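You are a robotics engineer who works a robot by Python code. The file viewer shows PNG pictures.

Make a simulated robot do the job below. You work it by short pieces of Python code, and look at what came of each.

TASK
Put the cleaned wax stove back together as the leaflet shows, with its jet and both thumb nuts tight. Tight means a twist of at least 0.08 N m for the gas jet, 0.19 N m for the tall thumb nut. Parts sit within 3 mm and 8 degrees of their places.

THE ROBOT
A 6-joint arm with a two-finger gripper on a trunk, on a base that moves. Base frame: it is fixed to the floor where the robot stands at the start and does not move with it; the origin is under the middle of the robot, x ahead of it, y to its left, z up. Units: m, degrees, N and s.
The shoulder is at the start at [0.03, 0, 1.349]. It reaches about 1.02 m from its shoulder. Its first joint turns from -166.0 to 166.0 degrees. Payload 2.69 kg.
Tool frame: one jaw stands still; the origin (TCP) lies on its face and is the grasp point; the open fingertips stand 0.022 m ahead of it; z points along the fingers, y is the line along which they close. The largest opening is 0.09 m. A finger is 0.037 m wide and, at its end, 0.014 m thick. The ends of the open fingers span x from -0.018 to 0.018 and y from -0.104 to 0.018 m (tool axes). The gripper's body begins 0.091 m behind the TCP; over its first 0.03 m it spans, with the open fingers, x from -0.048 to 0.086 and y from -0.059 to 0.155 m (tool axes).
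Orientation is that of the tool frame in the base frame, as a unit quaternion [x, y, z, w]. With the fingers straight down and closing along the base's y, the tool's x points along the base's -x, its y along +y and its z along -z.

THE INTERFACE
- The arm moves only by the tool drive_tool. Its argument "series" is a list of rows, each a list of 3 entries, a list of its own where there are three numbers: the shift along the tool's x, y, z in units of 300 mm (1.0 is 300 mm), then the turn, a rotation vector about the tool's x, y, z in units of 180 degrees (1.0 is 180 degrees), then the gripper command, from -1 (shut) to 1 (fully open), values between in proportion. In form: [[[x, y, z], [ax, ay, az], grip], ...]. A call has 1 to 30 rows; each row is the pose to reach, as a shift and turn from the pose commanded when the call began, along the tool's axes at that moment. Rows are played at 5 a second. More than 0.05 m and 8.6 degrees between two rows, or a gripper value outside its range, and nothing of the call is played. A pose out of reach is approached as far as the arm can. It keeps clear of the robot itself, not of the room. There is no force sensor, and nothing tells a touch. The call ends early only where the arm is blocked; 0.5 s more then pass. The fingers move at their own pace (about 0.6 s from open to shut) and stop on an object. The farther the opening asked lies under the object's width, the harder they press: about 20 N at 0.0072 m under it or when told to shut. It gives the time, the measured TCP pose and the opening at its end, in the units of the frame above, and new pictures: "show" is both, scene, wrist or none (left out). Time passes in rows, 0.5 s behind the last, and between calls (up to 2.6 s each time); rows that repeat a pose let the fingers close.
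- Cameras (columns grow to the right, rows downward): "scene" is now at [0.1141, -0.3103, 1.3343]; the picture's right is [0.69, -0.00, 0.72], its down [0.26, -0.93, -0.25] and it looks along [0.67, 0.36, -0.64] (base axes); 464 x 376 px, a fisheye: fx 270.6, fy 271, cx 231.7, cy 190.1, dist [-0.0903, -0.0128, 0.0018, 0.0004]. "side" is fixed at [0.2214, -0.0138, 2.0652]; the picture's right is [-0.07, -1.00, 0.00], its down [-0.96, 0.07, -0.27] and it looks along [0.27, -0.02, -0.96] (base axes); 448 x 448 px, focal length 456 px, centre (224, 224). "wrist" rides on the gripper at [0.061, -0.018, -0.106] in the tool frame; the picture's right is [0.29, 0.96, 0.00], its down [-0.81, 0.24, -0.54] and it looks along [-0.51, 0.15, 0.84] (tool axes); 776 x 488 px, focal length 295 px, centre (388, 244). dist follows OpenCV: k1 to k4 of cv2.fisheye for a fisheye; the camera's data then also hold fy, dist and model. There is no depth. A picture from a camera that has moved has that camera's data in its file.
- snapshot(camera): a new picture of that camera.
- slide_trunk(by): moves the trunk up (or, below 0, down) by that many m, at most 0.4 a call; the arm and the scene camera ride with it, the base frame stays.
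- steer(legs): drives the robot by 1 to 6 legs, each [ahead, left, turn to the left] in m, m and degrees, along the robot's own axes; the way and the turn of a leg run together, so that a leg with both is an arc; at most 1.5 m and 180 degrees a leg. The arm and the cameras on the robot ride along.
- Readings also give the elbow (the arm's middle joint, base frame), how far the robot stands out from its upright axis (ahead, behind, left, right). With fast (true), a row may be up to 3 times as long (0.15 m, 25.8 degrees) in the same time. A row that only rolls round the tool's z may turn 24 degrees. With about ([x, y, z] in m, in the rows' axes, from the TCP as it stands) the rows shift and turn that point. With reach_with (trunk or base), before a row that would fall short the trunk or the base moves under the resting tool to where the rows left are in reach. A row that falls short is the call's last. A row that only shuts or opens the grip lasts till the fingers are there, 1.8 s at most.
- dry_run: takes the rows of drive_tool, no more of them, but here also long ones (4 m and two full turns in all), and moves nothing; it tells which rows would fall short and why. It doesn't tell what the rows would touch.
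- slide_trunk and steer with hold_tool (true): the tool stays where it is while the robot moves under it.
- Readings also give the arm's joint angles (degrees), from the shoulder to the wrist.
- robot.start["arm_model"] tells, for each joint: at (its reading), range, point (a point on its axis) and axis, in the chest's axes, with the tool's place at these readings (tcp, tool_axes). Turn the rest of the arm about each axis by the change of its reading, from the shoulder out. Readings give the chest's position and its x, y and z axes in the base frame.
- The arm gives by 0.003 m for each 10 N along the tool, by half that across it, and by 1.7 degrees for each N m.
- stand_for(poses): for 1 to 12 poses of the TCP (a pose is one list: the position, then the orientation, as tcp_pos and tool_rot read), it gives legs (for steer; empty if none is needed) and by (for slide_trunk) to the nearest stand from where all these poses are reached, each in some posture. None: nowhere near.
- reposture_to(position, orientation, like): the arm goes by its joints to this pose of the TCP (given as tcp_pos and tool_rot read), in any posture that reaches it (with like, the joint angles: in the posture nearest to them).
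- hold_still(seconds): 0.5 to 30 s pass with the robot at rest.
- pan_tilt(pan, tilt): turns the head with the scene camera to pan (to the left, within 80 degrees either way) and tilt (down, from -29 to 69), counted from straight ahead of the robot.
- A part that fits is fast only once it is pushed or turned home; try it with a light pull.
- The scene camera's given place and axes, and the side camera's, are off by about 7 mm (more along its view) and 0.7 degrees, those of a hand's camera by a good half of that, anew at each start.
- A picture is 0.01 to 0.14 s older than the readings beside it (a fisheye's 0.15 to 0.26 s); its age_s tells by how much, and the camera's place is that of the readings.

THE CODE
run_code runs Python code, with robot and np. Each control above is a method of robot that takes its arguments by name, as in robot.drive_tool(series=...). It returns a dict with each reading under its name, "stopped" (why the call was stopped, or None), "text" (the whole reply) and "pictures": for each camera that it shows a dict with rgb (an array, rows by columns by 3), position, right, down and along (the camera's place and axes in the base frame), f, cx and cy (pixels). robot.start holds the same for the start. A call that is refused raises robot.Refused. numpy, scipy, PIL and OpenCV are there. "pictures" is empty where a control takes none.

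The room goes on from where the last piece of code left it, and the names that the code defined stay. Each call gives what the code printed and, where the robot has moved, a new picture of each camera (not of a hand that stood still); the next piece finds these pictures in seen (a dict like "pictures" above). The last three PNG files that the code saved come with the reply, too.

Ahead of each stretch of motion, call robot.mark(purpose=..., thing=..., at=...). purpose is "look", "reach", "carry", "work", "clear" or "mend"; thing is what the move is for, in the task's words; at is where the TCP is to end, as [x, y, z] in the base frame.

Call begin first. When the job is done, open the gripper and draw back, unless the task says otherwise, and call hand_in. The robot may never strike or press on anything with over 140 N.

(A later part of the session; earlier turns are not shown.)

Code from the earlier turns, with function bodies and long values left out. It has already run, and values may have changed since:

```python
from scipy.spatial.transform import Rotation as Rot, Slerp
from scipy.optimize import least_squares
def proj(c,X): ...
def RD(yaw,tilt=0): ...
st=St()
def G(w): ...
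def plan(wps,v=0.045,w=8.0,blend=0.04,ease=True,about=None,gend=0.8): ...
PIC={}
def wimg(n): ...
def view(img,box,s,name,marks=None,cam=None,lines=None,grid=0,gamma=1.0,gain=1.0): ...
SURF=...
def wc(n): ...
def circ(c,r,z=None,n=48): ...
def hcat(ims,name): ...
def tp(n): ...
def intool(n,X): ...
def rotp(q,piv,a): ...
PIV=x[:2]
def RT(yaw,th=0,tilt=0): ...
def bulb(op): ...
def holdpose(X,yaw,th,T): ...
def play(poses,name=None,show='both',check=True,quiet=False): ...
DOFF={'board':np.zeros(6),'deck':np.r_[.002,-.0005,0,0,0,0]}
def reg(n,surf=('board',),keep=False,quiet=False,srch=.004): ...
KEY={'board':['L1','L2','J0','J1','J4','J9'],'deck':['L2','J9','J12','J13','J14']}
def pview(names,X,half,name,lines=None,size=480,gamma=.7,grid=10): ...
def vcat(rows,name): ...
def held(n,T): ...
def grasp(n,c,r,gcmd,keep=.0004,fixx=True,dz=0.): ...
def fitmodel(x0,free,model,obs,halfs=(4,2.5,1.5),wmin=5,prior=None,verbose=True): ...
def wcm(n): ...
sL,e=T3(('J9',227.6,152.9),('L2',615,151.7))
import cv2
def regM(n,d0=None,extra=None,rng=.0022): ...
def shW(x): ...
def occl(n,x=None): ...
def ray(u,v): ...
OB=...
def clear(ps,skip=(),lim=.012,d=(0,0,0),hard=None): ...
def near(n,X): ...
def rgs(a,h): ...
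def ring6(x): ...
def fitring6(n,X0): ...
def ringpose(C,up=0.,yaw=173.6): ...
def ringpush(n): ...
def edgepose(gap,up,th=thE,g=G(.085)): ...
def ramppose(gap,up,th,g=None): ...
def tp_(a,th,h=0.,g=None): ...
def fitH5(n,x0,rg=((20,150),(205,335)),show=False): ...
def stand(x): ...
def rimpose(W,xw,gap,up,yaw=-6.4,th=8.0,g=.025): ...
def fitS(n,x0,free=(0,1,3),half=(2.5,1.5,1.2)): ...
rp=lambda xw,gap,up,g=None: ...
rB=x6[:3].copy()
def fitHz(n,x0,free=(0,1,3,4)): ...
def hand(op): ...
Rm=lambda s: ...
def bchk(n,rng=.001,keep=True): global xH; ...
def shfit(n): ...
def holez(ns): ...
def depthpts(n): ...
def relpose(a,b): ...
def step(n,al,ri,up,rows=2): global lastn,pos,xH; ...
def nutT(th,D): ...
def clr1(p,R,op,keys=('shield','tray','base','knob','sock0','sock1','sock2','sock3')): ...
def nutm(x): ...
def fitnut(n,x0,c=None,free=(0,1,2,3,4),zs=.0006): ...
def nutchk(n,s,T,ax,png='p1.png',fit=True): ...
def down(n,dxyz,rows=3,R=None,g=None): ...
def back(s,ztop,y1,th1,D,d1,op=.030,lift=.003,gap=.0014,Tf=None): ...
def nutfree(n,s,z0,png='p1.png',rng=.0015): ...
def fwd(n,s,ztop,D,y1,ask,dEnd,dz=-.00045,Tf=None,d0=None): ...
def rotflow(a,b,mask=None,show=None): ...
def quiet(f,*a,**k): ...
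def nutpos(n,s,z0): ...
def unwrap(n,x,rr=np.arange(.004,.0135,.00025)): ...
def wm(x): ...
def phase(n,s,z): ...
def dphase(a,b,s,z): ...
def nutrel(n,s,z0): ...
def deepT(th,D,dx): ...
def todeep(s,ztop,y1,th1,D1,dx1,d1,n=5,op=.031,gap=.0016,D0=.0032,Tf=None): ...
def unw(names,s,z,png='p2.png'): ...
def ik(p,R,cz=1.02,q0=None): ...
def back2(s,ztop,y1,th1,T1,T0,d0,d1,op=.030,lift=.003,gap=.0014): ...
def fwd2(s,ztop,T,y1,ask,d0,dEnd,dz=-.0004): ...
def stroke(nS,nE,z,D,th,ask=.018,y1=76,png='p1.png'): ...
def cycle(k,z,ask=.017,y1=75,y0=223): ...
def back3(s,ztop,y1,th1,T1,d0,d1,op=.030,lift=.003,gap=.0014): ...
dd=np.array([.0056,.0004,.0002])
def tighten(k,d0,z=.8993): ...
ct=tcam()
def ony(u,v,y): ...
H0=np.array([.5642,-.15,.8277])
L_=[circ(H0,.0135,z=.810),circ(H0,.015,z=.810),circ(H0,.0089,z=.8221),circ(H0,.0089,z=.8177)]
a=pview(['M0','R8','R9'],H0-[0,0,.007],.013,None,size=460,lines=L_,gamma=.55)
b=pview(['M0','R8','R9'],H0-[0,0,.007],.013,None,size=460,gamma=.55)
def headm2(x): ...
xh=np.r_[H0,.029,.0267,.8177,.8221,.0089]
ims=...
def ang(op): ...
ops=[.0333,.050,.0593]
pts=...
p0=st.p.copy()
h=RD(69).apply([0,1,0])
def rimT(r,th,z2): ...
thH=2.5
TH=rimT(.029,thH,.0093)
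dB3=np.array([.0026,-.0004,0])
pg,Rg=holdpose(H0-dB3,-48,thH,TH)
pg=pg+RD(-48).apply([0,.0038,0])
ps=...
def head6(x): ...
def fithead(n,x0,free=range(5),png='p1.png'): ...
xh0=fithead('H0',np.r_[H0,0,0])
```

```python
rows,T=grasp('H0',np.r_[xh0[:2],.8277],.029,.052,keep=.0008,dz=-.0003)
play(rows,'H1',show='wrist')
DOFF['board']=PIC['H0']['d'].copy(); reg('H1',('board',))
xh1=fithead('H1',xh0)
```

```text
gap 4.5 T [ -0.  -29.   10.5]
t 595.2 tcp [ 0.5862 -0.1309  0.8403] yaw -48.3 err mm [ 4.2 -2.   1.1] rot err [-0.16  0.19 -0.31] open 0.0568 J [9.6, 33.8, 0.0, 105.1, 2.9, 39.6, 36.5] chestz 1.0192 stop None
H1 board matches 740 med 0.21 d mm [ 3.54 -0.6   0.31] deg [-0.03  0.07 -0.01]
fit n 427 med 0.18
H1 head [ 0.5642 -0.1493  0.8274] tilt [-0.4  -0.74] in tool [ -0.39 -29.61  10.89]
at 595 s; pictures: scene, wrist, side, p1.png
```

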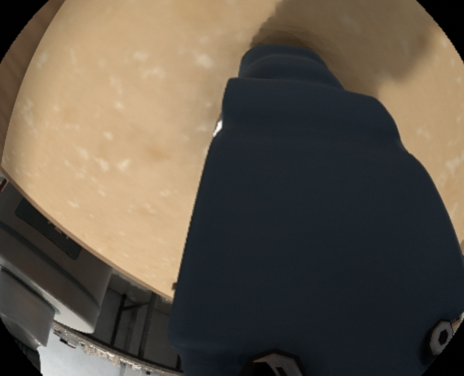

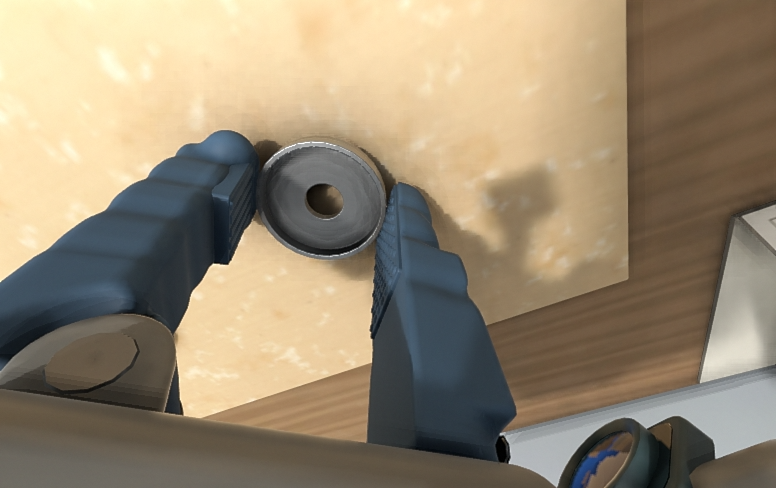

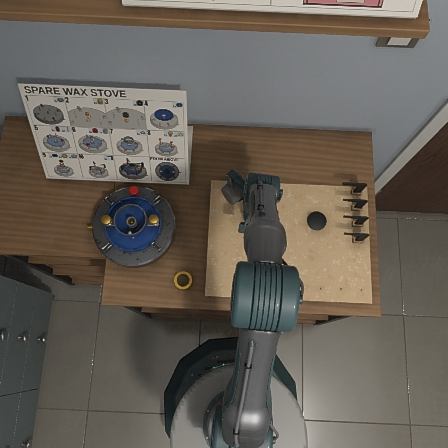

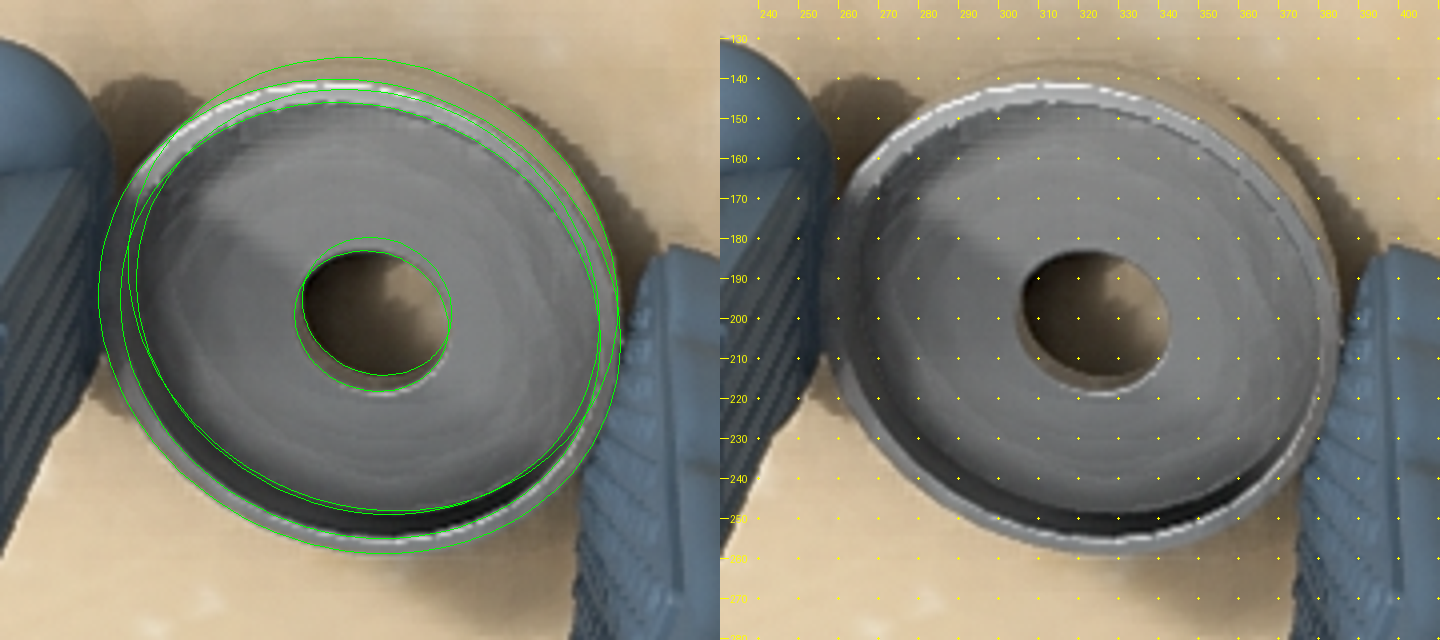

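```python
TH1=intool('H1',xh1[:3]); tube=np.array([.5849,.1997,.8804])
dD=np.array([.0072,.0003,0])
pt,Rt=holdpose(np.r_[tube[:2],.9085]-dD,-48,thH,TH1)
robot.mark(purpose='carry',thing='burner head',at=[float(a) for a in pt])
play([(st.p+[0,0,.002],st.R,st.g),(st.p+[0,0,.006],st.R,st.g)],'H2',show='wrist')
DOFF['board']=PIC['H1']['d'].copy(); reg('H2',('board',))
xh2=fithead('H2',np.r_[held('H2',TH1),xh1[3:]])
```

```text
t 596.1 tcp [ 0.5852 -0.1304  0.8455] yaw -48.2 err mm [ 3.2 -1.5  0.3] rot err [-0.05  0.14 -0.16] open 0.0568 J [9.6, 33.1, 0.0, 105.0, 2.8, 40.3, 36.6] chestz 1.0192 stop None
H2 board matches 768 med 0.21 d mm [ 3.18 -0.45  0.7 ] deg [-0.03  0.08  0.01]
fit n 430 med 0.18
H2 head [ 0.5638 -0.1491  0.8337] tilt [-0.57 -0.7 ] in tool [ -0.4  -29.58  10.98]
at 596 s; pictures: scene, wrist, side, p1.png
```

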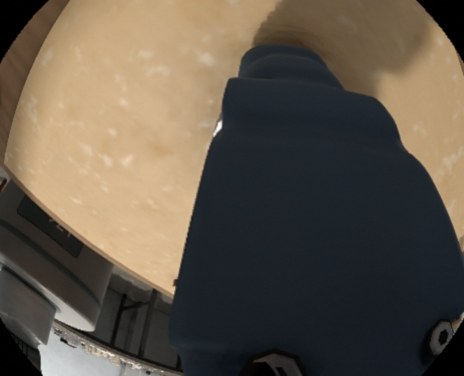

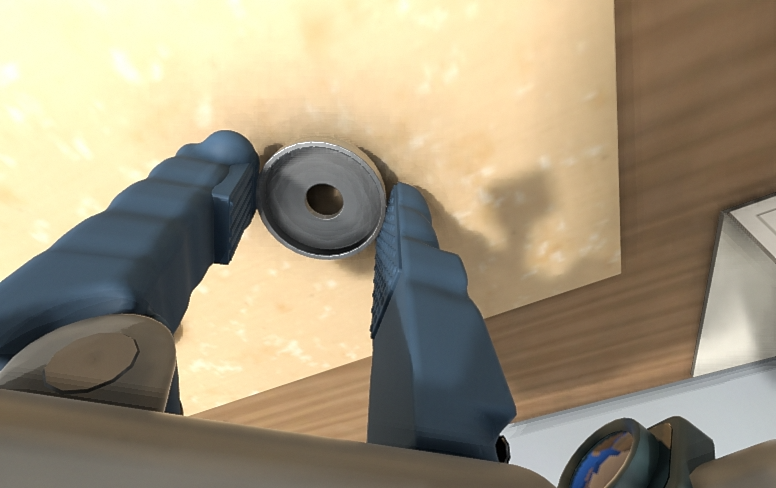

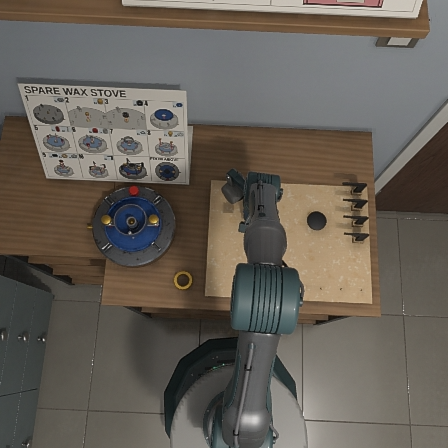

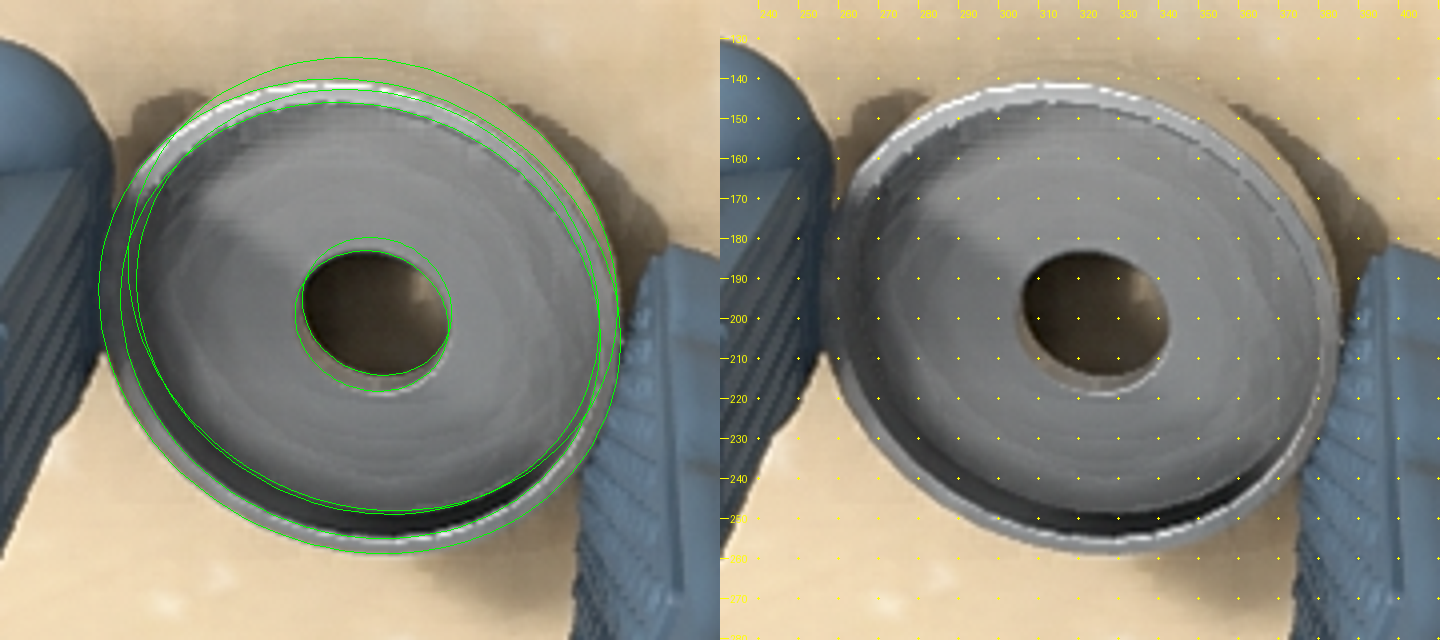

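```python
OB.pop('head',None)
ps=plan([(np.array([st.p[0]+.003,-.07,.925]),st.R,st.g,.04),(np.array([pt[0],.10,.95]),Rt,st.g,.04),(pt+[0,0,.028],Rt,st.g,.04),(pt,Rt,st.g,.012)],blend=[.05,.05,.014])
clear(ps,skip=('sL','sR'),d=dD,hard=.002)
for p,R,g in ps: print(np.round(p+dD+R.apply(TH1),3),end=' ')
play(ps,'H3',show='wrist')
def occl2(n,X,r):
    m=occl(n); c=wc(n); q=np.vstack([proj(c,circ(X,r)),proj(c,circ(np.array(X)-[0,0,.012],r))]); cv2.fillConvexPoly(m,cv2.convexHull(np.round(q).astype(np.int32)),255); return m
DOFF['deck']=np.r_[dD,0,0,np.radians(.3)]; PIC['H3']['d']=DOFF['deck'].copy()
regM('H3',extra=occl2('H3',held('H3',TH1),.032),rng=.002); DOFF['deck']=PIC['H3']['d'].copy()
xh3=fithead('H3',np.r_[held('H3',TH1),xh1[3:]]); print('from the tube',np.round((xh3[:3]-tube)*1e3,2))
```

```text
13 rows; fix-shield 3.1@12, mov-shield 5.5@12
[ 0.568 -0.136  0.85 ] [ 0.57  -0.112  0.882] [ 0.572 -0.082  0.906] [ 0.574 -0.046  0.919] [ 0.578 -0.007  0.925] [0.581 0.032 0.931] [0.583 0.07  0.935] [0.585 0.109 0.937] [0.585 0.148 0.937] [0.585 0.187 0.937] [0.585 0.2   0.926] [0.585 0.2   0.914] [0.585 0.2   0.908] t 599.8 tcp [0.605  0.2165 0.9214] yaw -48.3 err mm [ 5.9 -2.7  0.7] rot err [-0.2   0.08 -0.31] open 0.0568 J [-25.3, 35.4, 0.0, 87.0, 0.7, 55.2, 73.2] chestz 1.0184 stop None
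H3 edges 193 med 0.18 d mm [8.09 1.02 0.18] deg [-0.01  0.03  0.08]
scores [130, 129, 129, 125]
fit n 430 med 0.22
H3 head [0.5859 0.2003 0.9087] tilt [-0.12 -0.33] in tool [ -0.5  -29.6   10.92]
from the tube [ 0.99  0.62 28.26]
at 600 s; pictures: scene, wrist, side, p1.png
```

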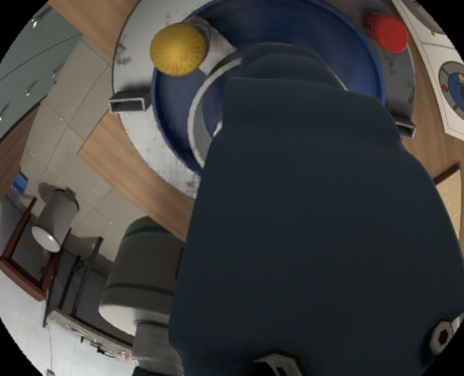

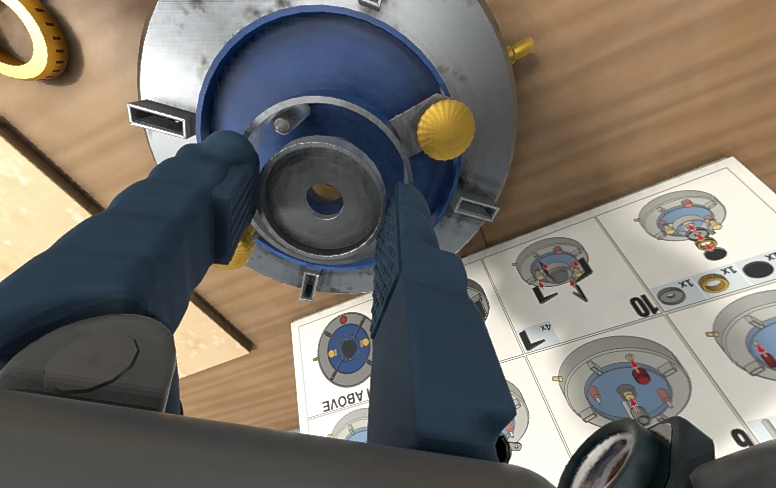

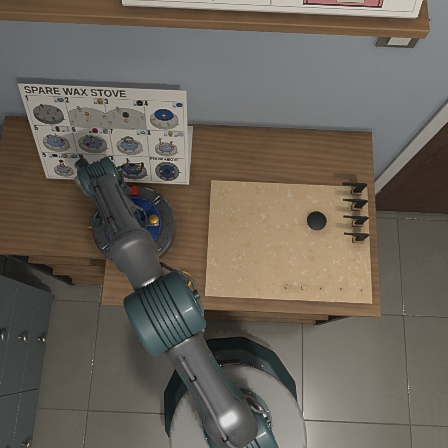

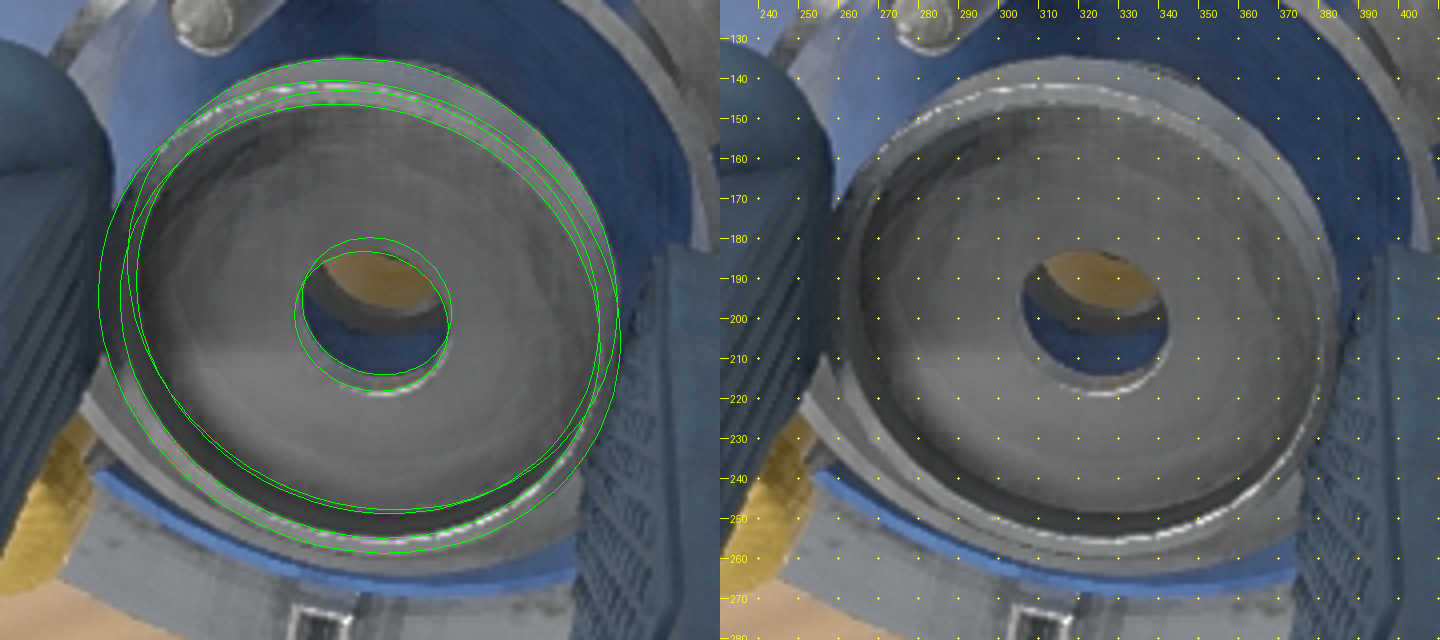

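```python
def hdown(n,dxyz,T,r,rows=3):
    p0=st.p.copy(); d=np.array(dxyz)*1e-3
    play([(p0+[*(d[:2]*min(1,(i+1)/max(1,rows-1))),d[2]*(i+1)/rows],st.R,st.g) for i in range(rows)],n,show='wrist')
    PIC[n]['d']=DOFF['deck'].copy(); regM(n,extra=occl2(n,held(n,T),r+.003),rng=.001); DOFF['deck']=PIC[n]['d'].copy()
    p,R=tp(n); print('round end bottom z %.4f, fixed tip z %.4f'%((p+R.apply(bulb(PIC[n]['r']['opening'])))[2]-.0092,(p+R.apply([0,0,.022]))[2]))
def tubechk(n,x):
    c=wc(n); x_=fitmodel(np.r_[tube],(0,1),lambda y:{'o':circ(y,.0131,n=181)},[(c,'o',rgs(near(n,tube)+180,28),0)],halfs=(2,1.5,1.2),wmin=3)
    print('tube seen at',np.round((x_-tube)*1e3,2),'head from the tube',np.round((x[:3]-tube)*1e3,2))
    u,v=proj(c,x[:3]-[0,0,.0056])[0]; bx=(int(u)-28,int(v)-26,int(u)+28,int(v)+26)
    hcat([view(c['rgb'],bx,10,None,cam=c,lines=[circ(tube,.0131),circ(tube,.0097),head6(x)['h']],gamma=.7,gain=1.3),view(c['rgb'],bx,10,None,gamma=.7,gain=1.3)],'p2.png')
hdown('H4',(-.9,-.55,-5.1),TH1,.029)
xh4=fithead('H4',np.r_[held('H4',TH1),xh3[3:]]); tubechk('H4',xh4)
```

```text
t 600.8 tcp [0.6051 0.2162 0.9157] yaw -48.3 err mm [ 6.9 -2.4  0.1] rot err [-0.2   0.08 -0.31] open 0.0568 J [-25.3, 35.6, 0.0, 87.6, 0.7, 54.4, 73.2] chestz 1.0184 stop None
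H4 edges 195 med 0.18 d mm [ 7.62  0.31 -0.26] deg [-0.04  0.09  0.04]
scores [134, 134, 133, 133]
round end bottom z 0.8956, fixed tip z 0.8933
fit n 430 med 0.23
H4 head [0.5845 0.1991 0.9032] tilt [-0.11 -0.36] in tool [ -0.47 -29.62  10.9 ]
fit n 32 med 0.11
tube seen at [-0.31  0.17  0.  ] head from the tube [-0.43 -0.63 22.78]
at 601 s; pictures: scene, wrist, side, p1.png, p2.png
```

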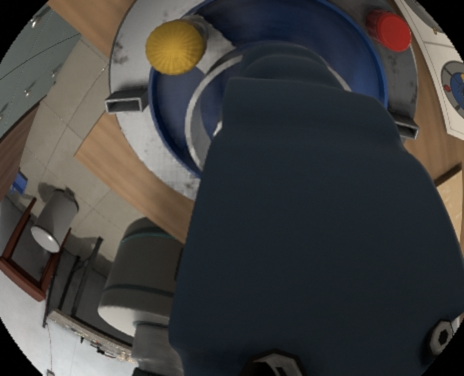

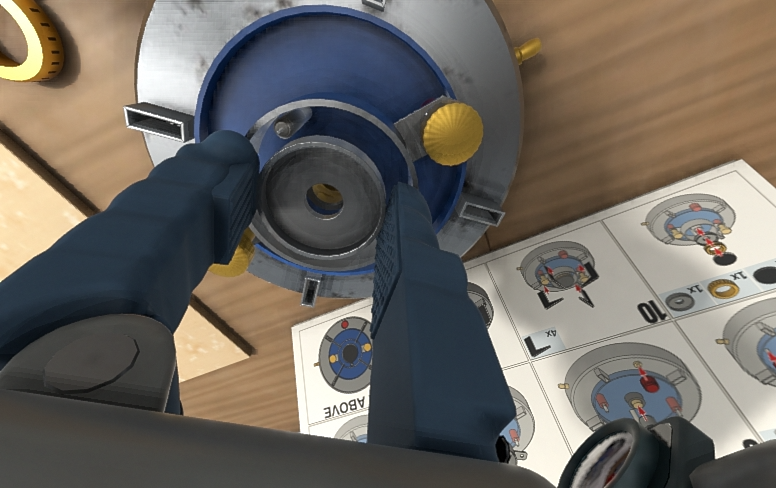

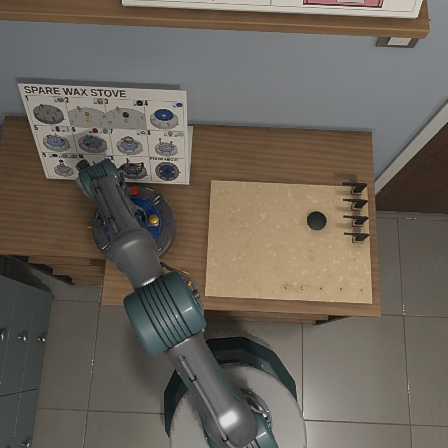

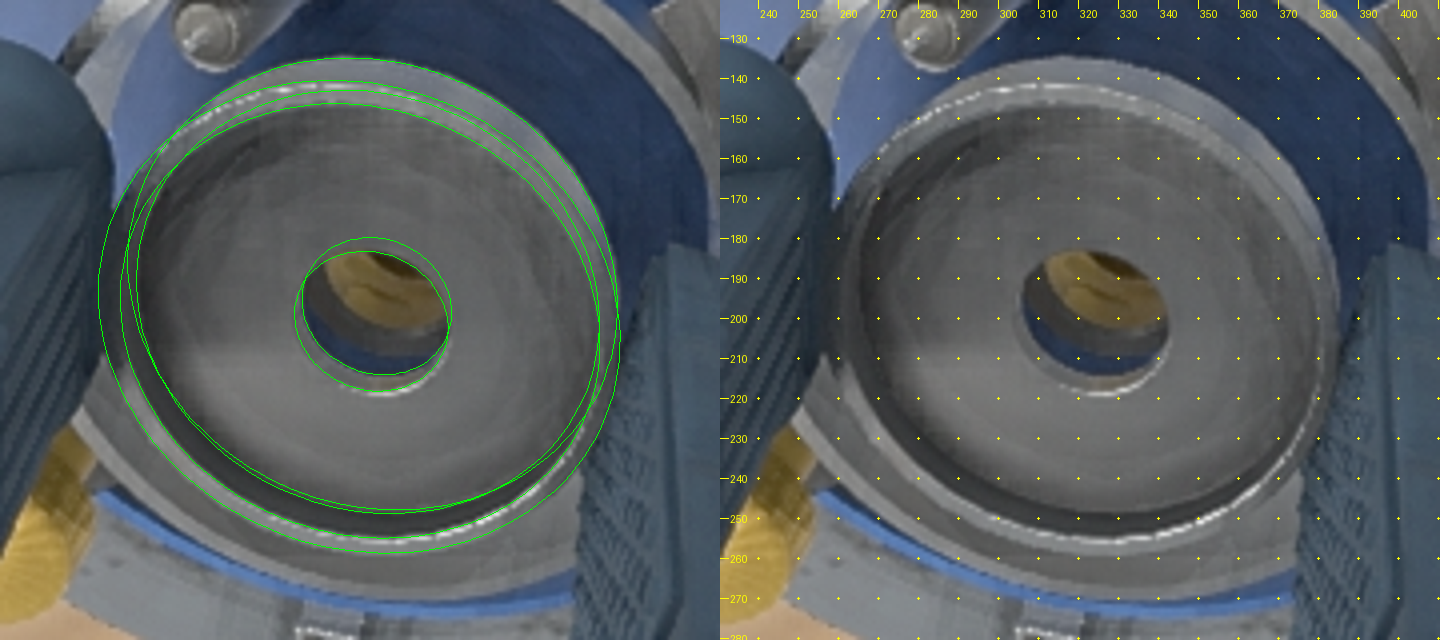

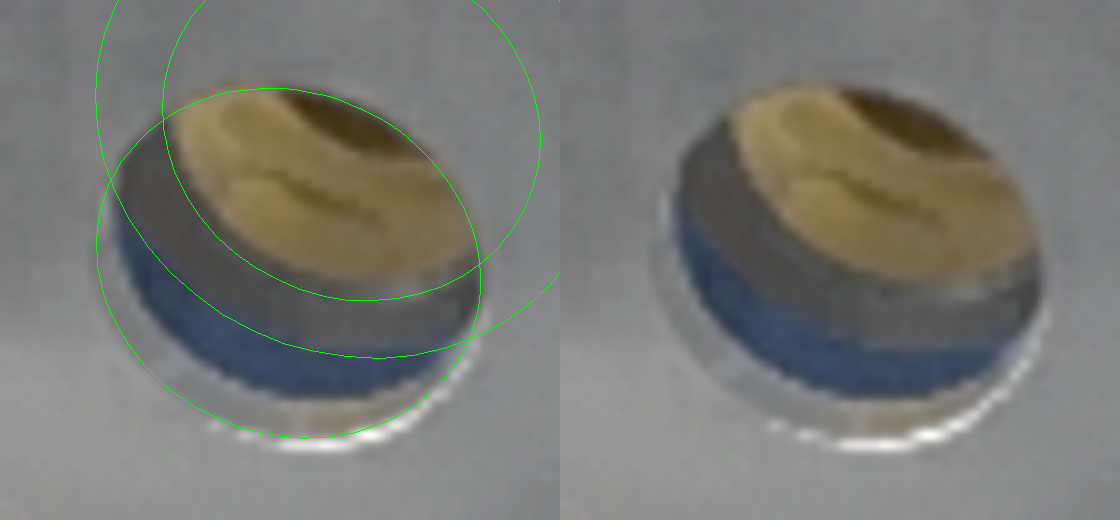

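```python
hdown('H5',(.2,.7,-.8),TH1,.029,rows=2)
xh5=fithead('H5',np.r_[held('H5',TH1),xh4[3:]]); tubechk('H5',xh5)
```

```text
t 601.5 tcp [0.6055 0.2167 0.9152] yaw -48.4 err mm [ 7.1 -2.6  0.4] rot err [-0.2   0.08 -0.42] open 0.0568 J [-25.3, 35.7, 0.0, 87.5, 0.7, 54.4, 73.2] chestz 1.0185 stop None
H5 edges 186 med 0.18 d mm [ 7.97  0.18 -0.02] deg [-0.08  0.12  0.02]
scores [121, 121, 121, 120]
round end bottom z 0.8951, fixed tip z 0.8928
fit n 429 med 0.23
H5 head [0.585  0.1997 0.9027] tilt [-0.08 -0.28] in tool [ -0.44 -29.61  10.81]
fit n 32 med 0.17
tube seen at [-0.01  0.2   0.  ] head from the tube [ 0.08 -0.03 22.34]
at 602 s; pictures: scene, wrist, side, p1.png, p2.png
```

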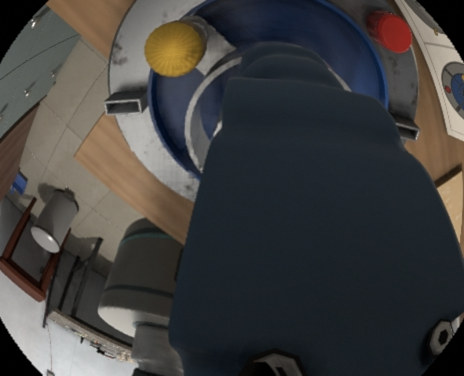

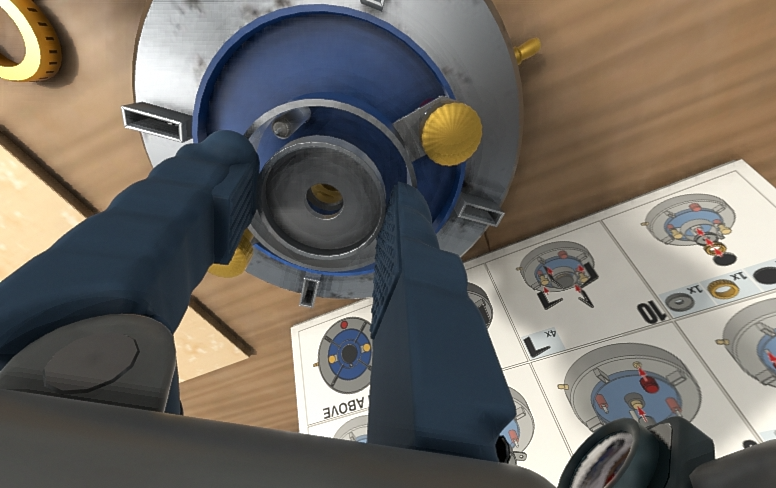

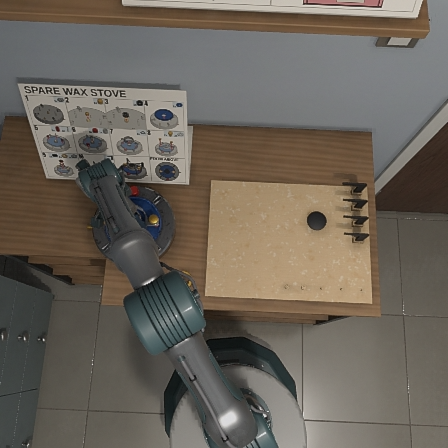

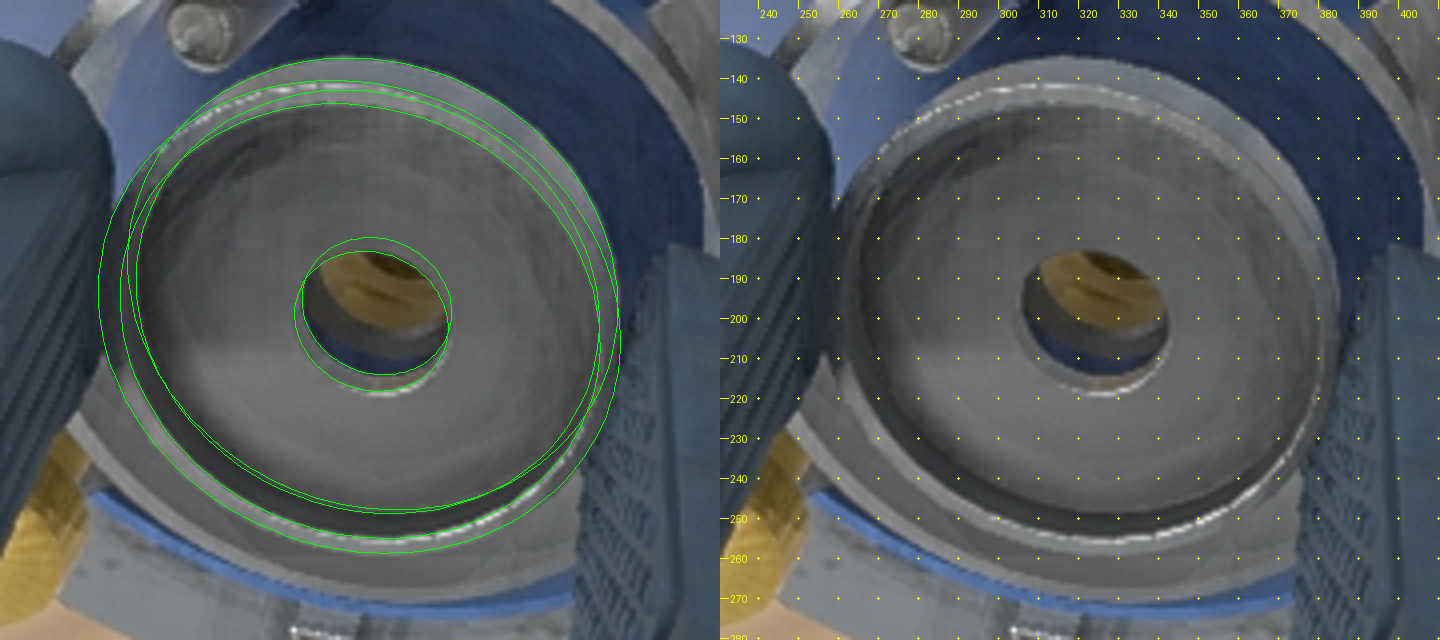

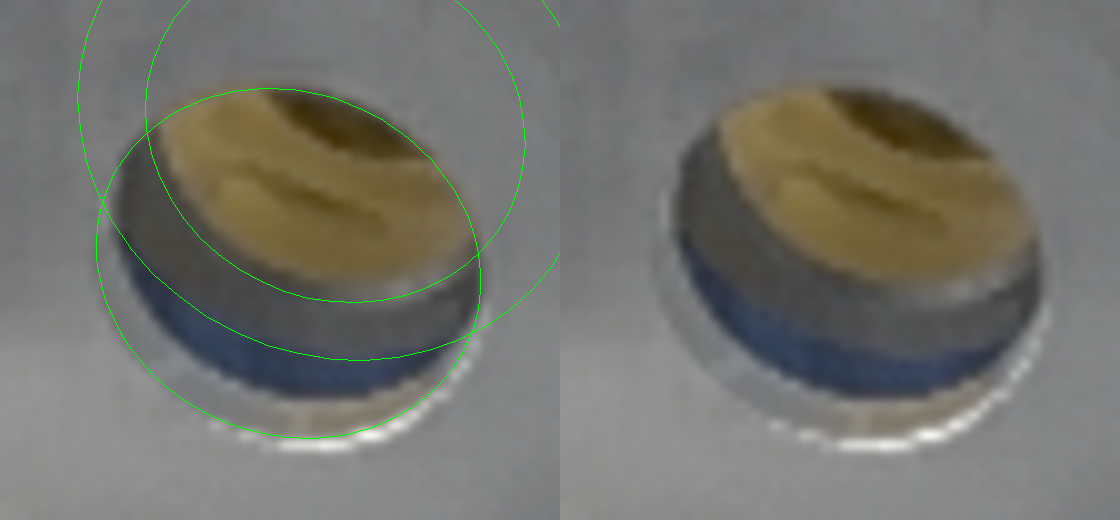

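```python
p0=st.p.copy()
robot.mark(purpose='clear',thing='burner head',at=[float(a) for a in p0+[0,0,.02]])
play([(p0,st.R,G(.063))]*3+[(p0+[0,0,.007],st.R,G(.063)),(p0+[0,0,.02],st.R,G(.063))],'H6',show='wrist')
PIC['H6']['d']=DOFF['deck'].copy(); regM('H6',extra=occl('H6'),rng=.001)
xh6=fithead('H6',np.r_[tube[:2],.8903,0,0]); print('from the tube',np.round((xh6[:3]-tube)*1e3,2))
```

```text
t 603.5 tcp [0.6029 0.2167 0.9325] yaw -48.4 err mm [ 4.5 -2.6 -2.3] rot err [-0.31  0.13 -0.42] open 0.0629 J [-25.3, 34.5, 0.0, 86.4, 0.6, 56.8, 73.3] chestz 1.0184 stop None
H6 edges 227 med 0.17 d mm [ 8.12  0.26 -1.02] deg [-0.09  0.17  0.02]
scores [170, 169, 168, 168]
fit n 433 med 0.18
H6 head [0.5859 0.2005 0.8899] tilt [0.34 0.81] in tool [ -0.42 -29.78  42.68]
from the tube [1.01 0.82 9.51]
at 603 s; pictures: scene, wrist, side, p1.png
```

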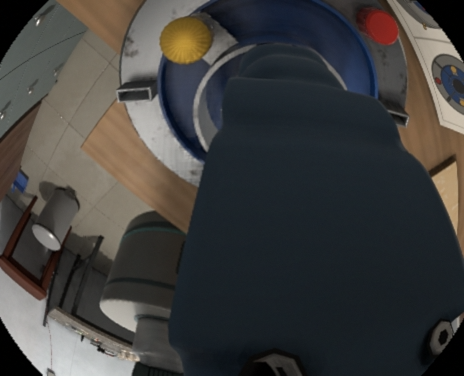

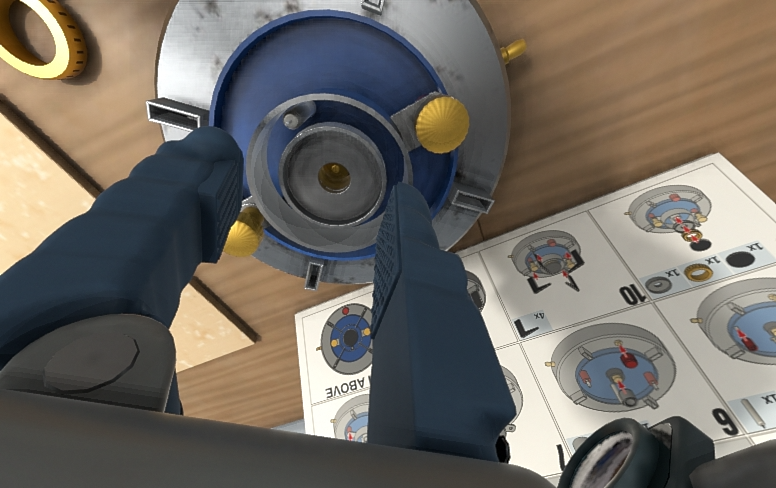

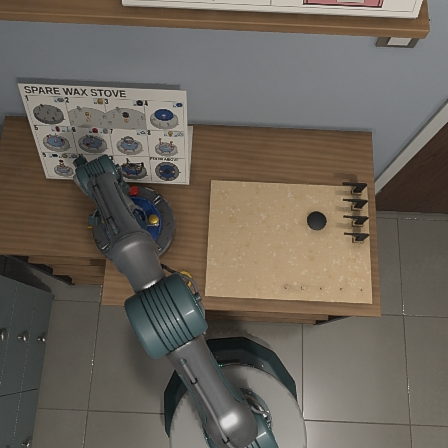

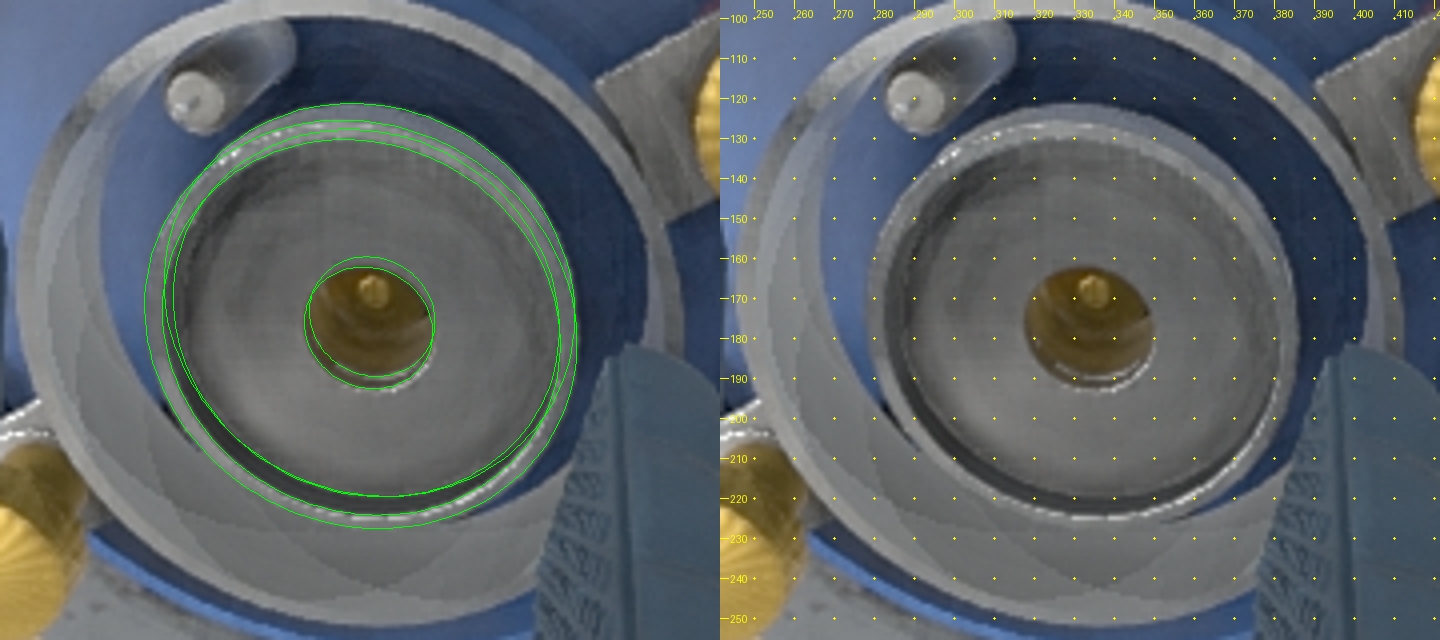

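```python
Hd=np.r_[xh6[:2],.8903]; OB['headS']=('c',Hd,.029,.87,.8903)
TR=rimT(.026,thH,.0093); dB3=np.array([.0034,-.0006,.0002])
pg,Rg=holdpose(rB-dB3,-48,thH,TR); pg=pg+RD(-48).apply([0,.0036,0])
robot.mark(purpose='reach',thing='flame ring',at=[float(a) for a in pg])
ps=plan([(st.p+[-.075,-.055,.004],Rg,G(.061)),(pg+[.005,.004,.05],Rg,G(.061)),(pg,Rg,G(.061),.02)],blend=[.04,.03])
clear(ps,skip=('sL','sR'),d=dB3,hard=.002)
play(ps,'F0',show='wrist')
print(list(KEY),list(SURF))
```

```text
9 rows; fix-bench 2.5@8, fix-ring 3.3@8, mov-ring 6.4@8, mov-bench 6.8@8, mov-board 11.5@8
t 605.7 tcp [0.4455 0.0884 0.8247] yaw -48.3 err mm [ 5.5 -2.6 -0.1] rot err [-0.2   0.08 -0.31] open 0.0607 J [-18.6, 23.6, 0.0, 128.4, 1.9, 25.7, 65.2] chestz 1.0194 stop None
['board', 'deck'] ['board', 'deck']
at 606 s; pictures: scene, wrist, side
```

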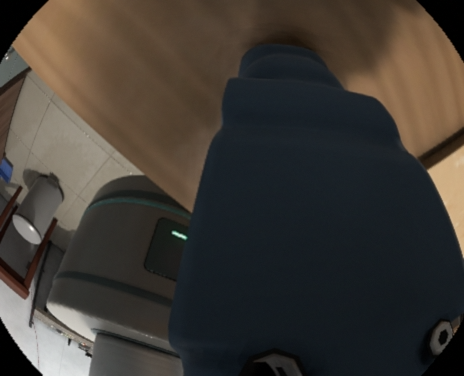

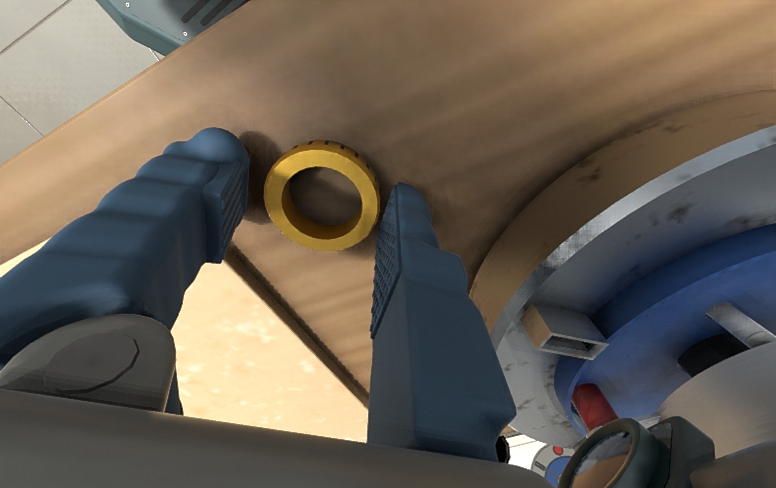

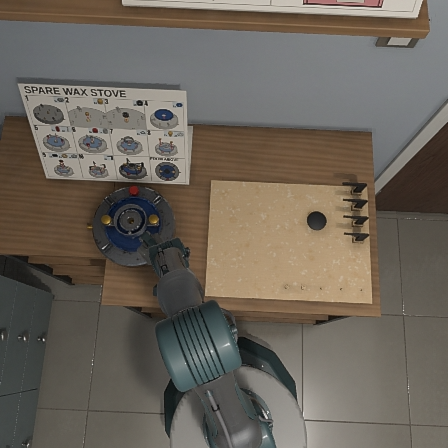

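```python
PIC['F0']['d']=np.r_[dB3,0,0,0]
xf0=fitring6('F0',rB.copy())
a=pview(['F0'],rB,.034,None,lines=list(ring6(xf0).values()),size=500)
best=[]
for n in PIC:
    if 'd' in PIC[n] and n!='tmp':
        try:
            c=wc(n); X=np.array([.7,.33,.83]); best.append((float(np.linalg.norm(c['position']-X)),n))
        except: pass
ims=[a[0],view(wimg('K0'),(525,275,635,385),4.5,None,gamma=.8),view(wimg('H4'),(660,240,776,310),7,None,gamma=.9)]
b=[view(wimg('L3'),(640,130,720,180),7,None,gamma=.8).rotate(180),view(wimg('N28'),(590,0,776,125),3,None,gamma=.8),view(wimg('M7'),(500,45,640,155),3.4,None,gamma=.8)]
vcat([ims,b],'p1.png')
```

```text
fit n 179 med 0.11
F0 ring [0.4216 0.0712 0.8129] tilt [-0.1  0. ] in tool [  0.3 -29.6  10.8]
at 606 s; pictures: p1.png
```

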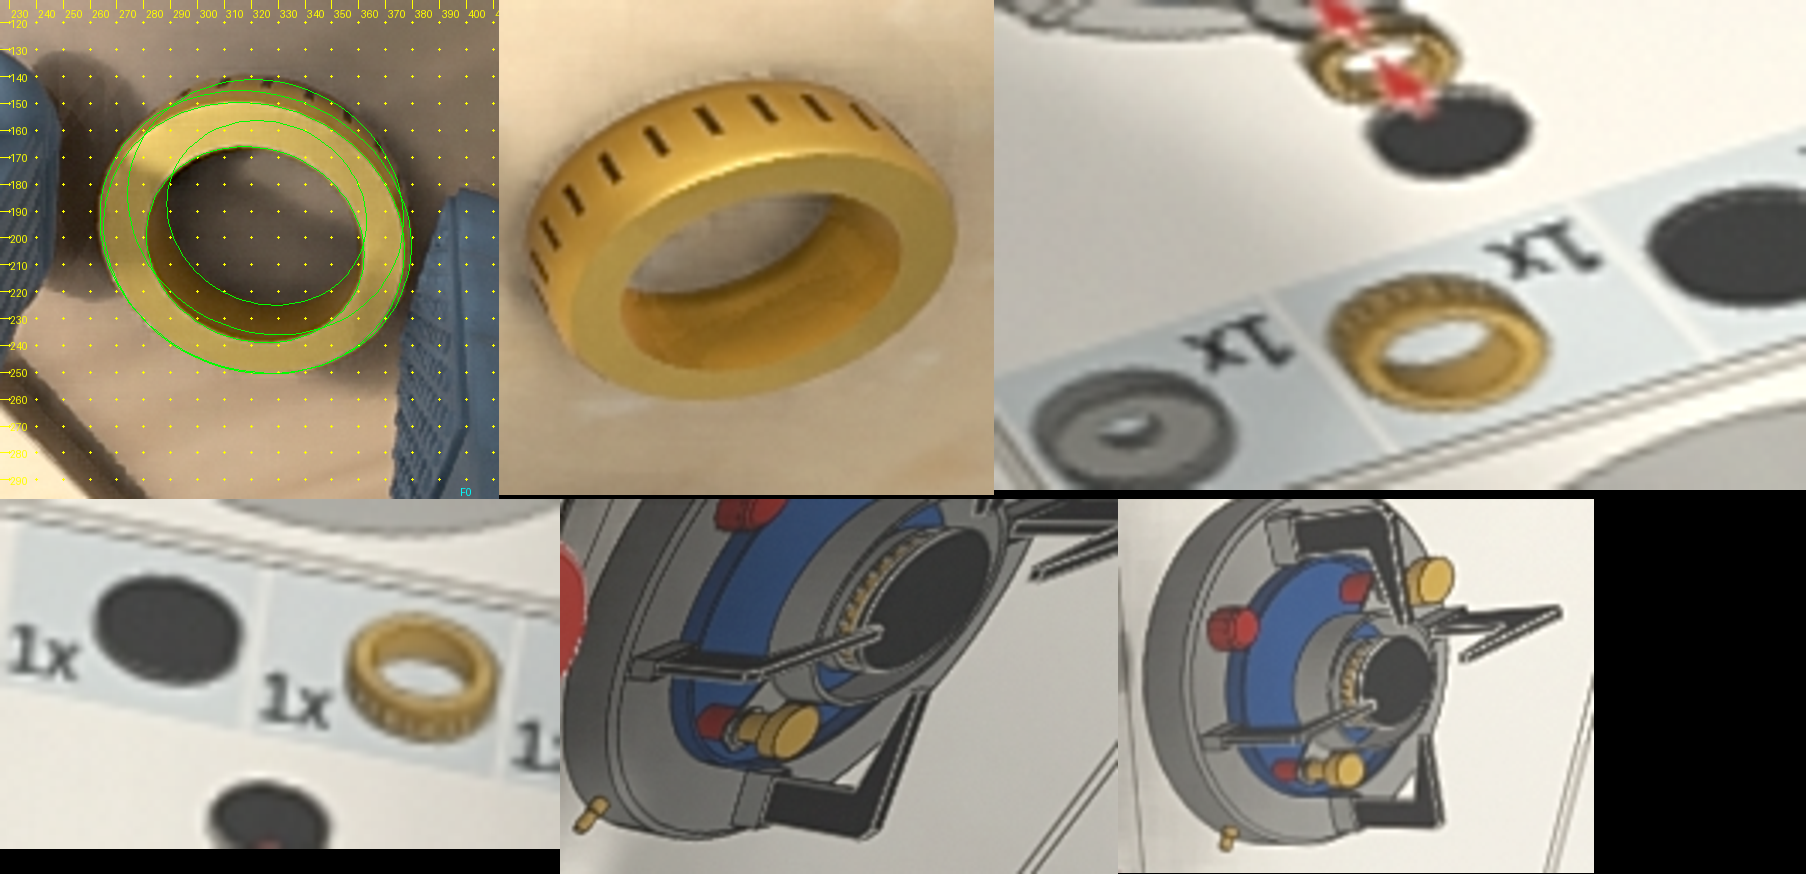

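```python
rows,T=grasp('F0',xf0[:3],.026,.0458,keep=.0008,dz=-.0008)
play(rows,'F1',show='wrist'); PIC['F1']['d']=np.r_[dB3,0,0,0]
xf1=fitring6('F1',xf0[:3]); TR1=intool('F1',xf1[:3])
dD=np.array([.0079,.0004,-.0002])
pt,Rt=holdpose(np.r_[Hd[:2],.9105]-dD,-48,thH,TR1)
robot.mark(purpose='carry',thing='flame ring',at=[float(a) for a in pt])
play([(st.p+[0,0,.002],st.R,st.g),(st.p+[0,0,.006],st.R,st.g)],'F2',show='wrist'); PIC['F2']['d']=np.r_[dB3,0,0,0]
xf2=fitring6('F2',held('F2',TR1))
pview(['F1','F2'],xf1[:3],.04,'p1.png',size=500)
```

```text
gap 3.6 T [ -0.  -25.9  10.1]
t 607.0 tcp [0.4422 0.0877 0.824 ] yaw -48.2 err mm [ 4.5 -1.6  0. ] rot err [-0.16  0.18 -0.16] open 0.0507 J [-18.6, 23.6, 0.0, 128.9, 1.8, 25.4, 65.2] chestz 1.0194 stop None
fit n 177 med 0.10
F1 ring [0.4215 0.0717 0.8134] tilt [-0.3 -0.3] in tool [  0.4 -26.4   9.6]
t 607.8 tcp [0.4425 0.0879 0.8297] yaw -48.2 err mm [ 4.8 -1.4 -0.3] rot err [-0.16  0.18 -0.16] open 0.0507 J [-18.5, 22.8, 0.0, 128.8, 1.9, 26.2, 65.2] chestz 1.0193 stop None
fit n 179 med 0.11
F2 ring [0.4214 0.0718 0.8198] tilt [ 0.4 -0.1] in tool [  0.6 -26.4   9.3]
at 608 s; pictures: scene, wrist, side, p1.png
```

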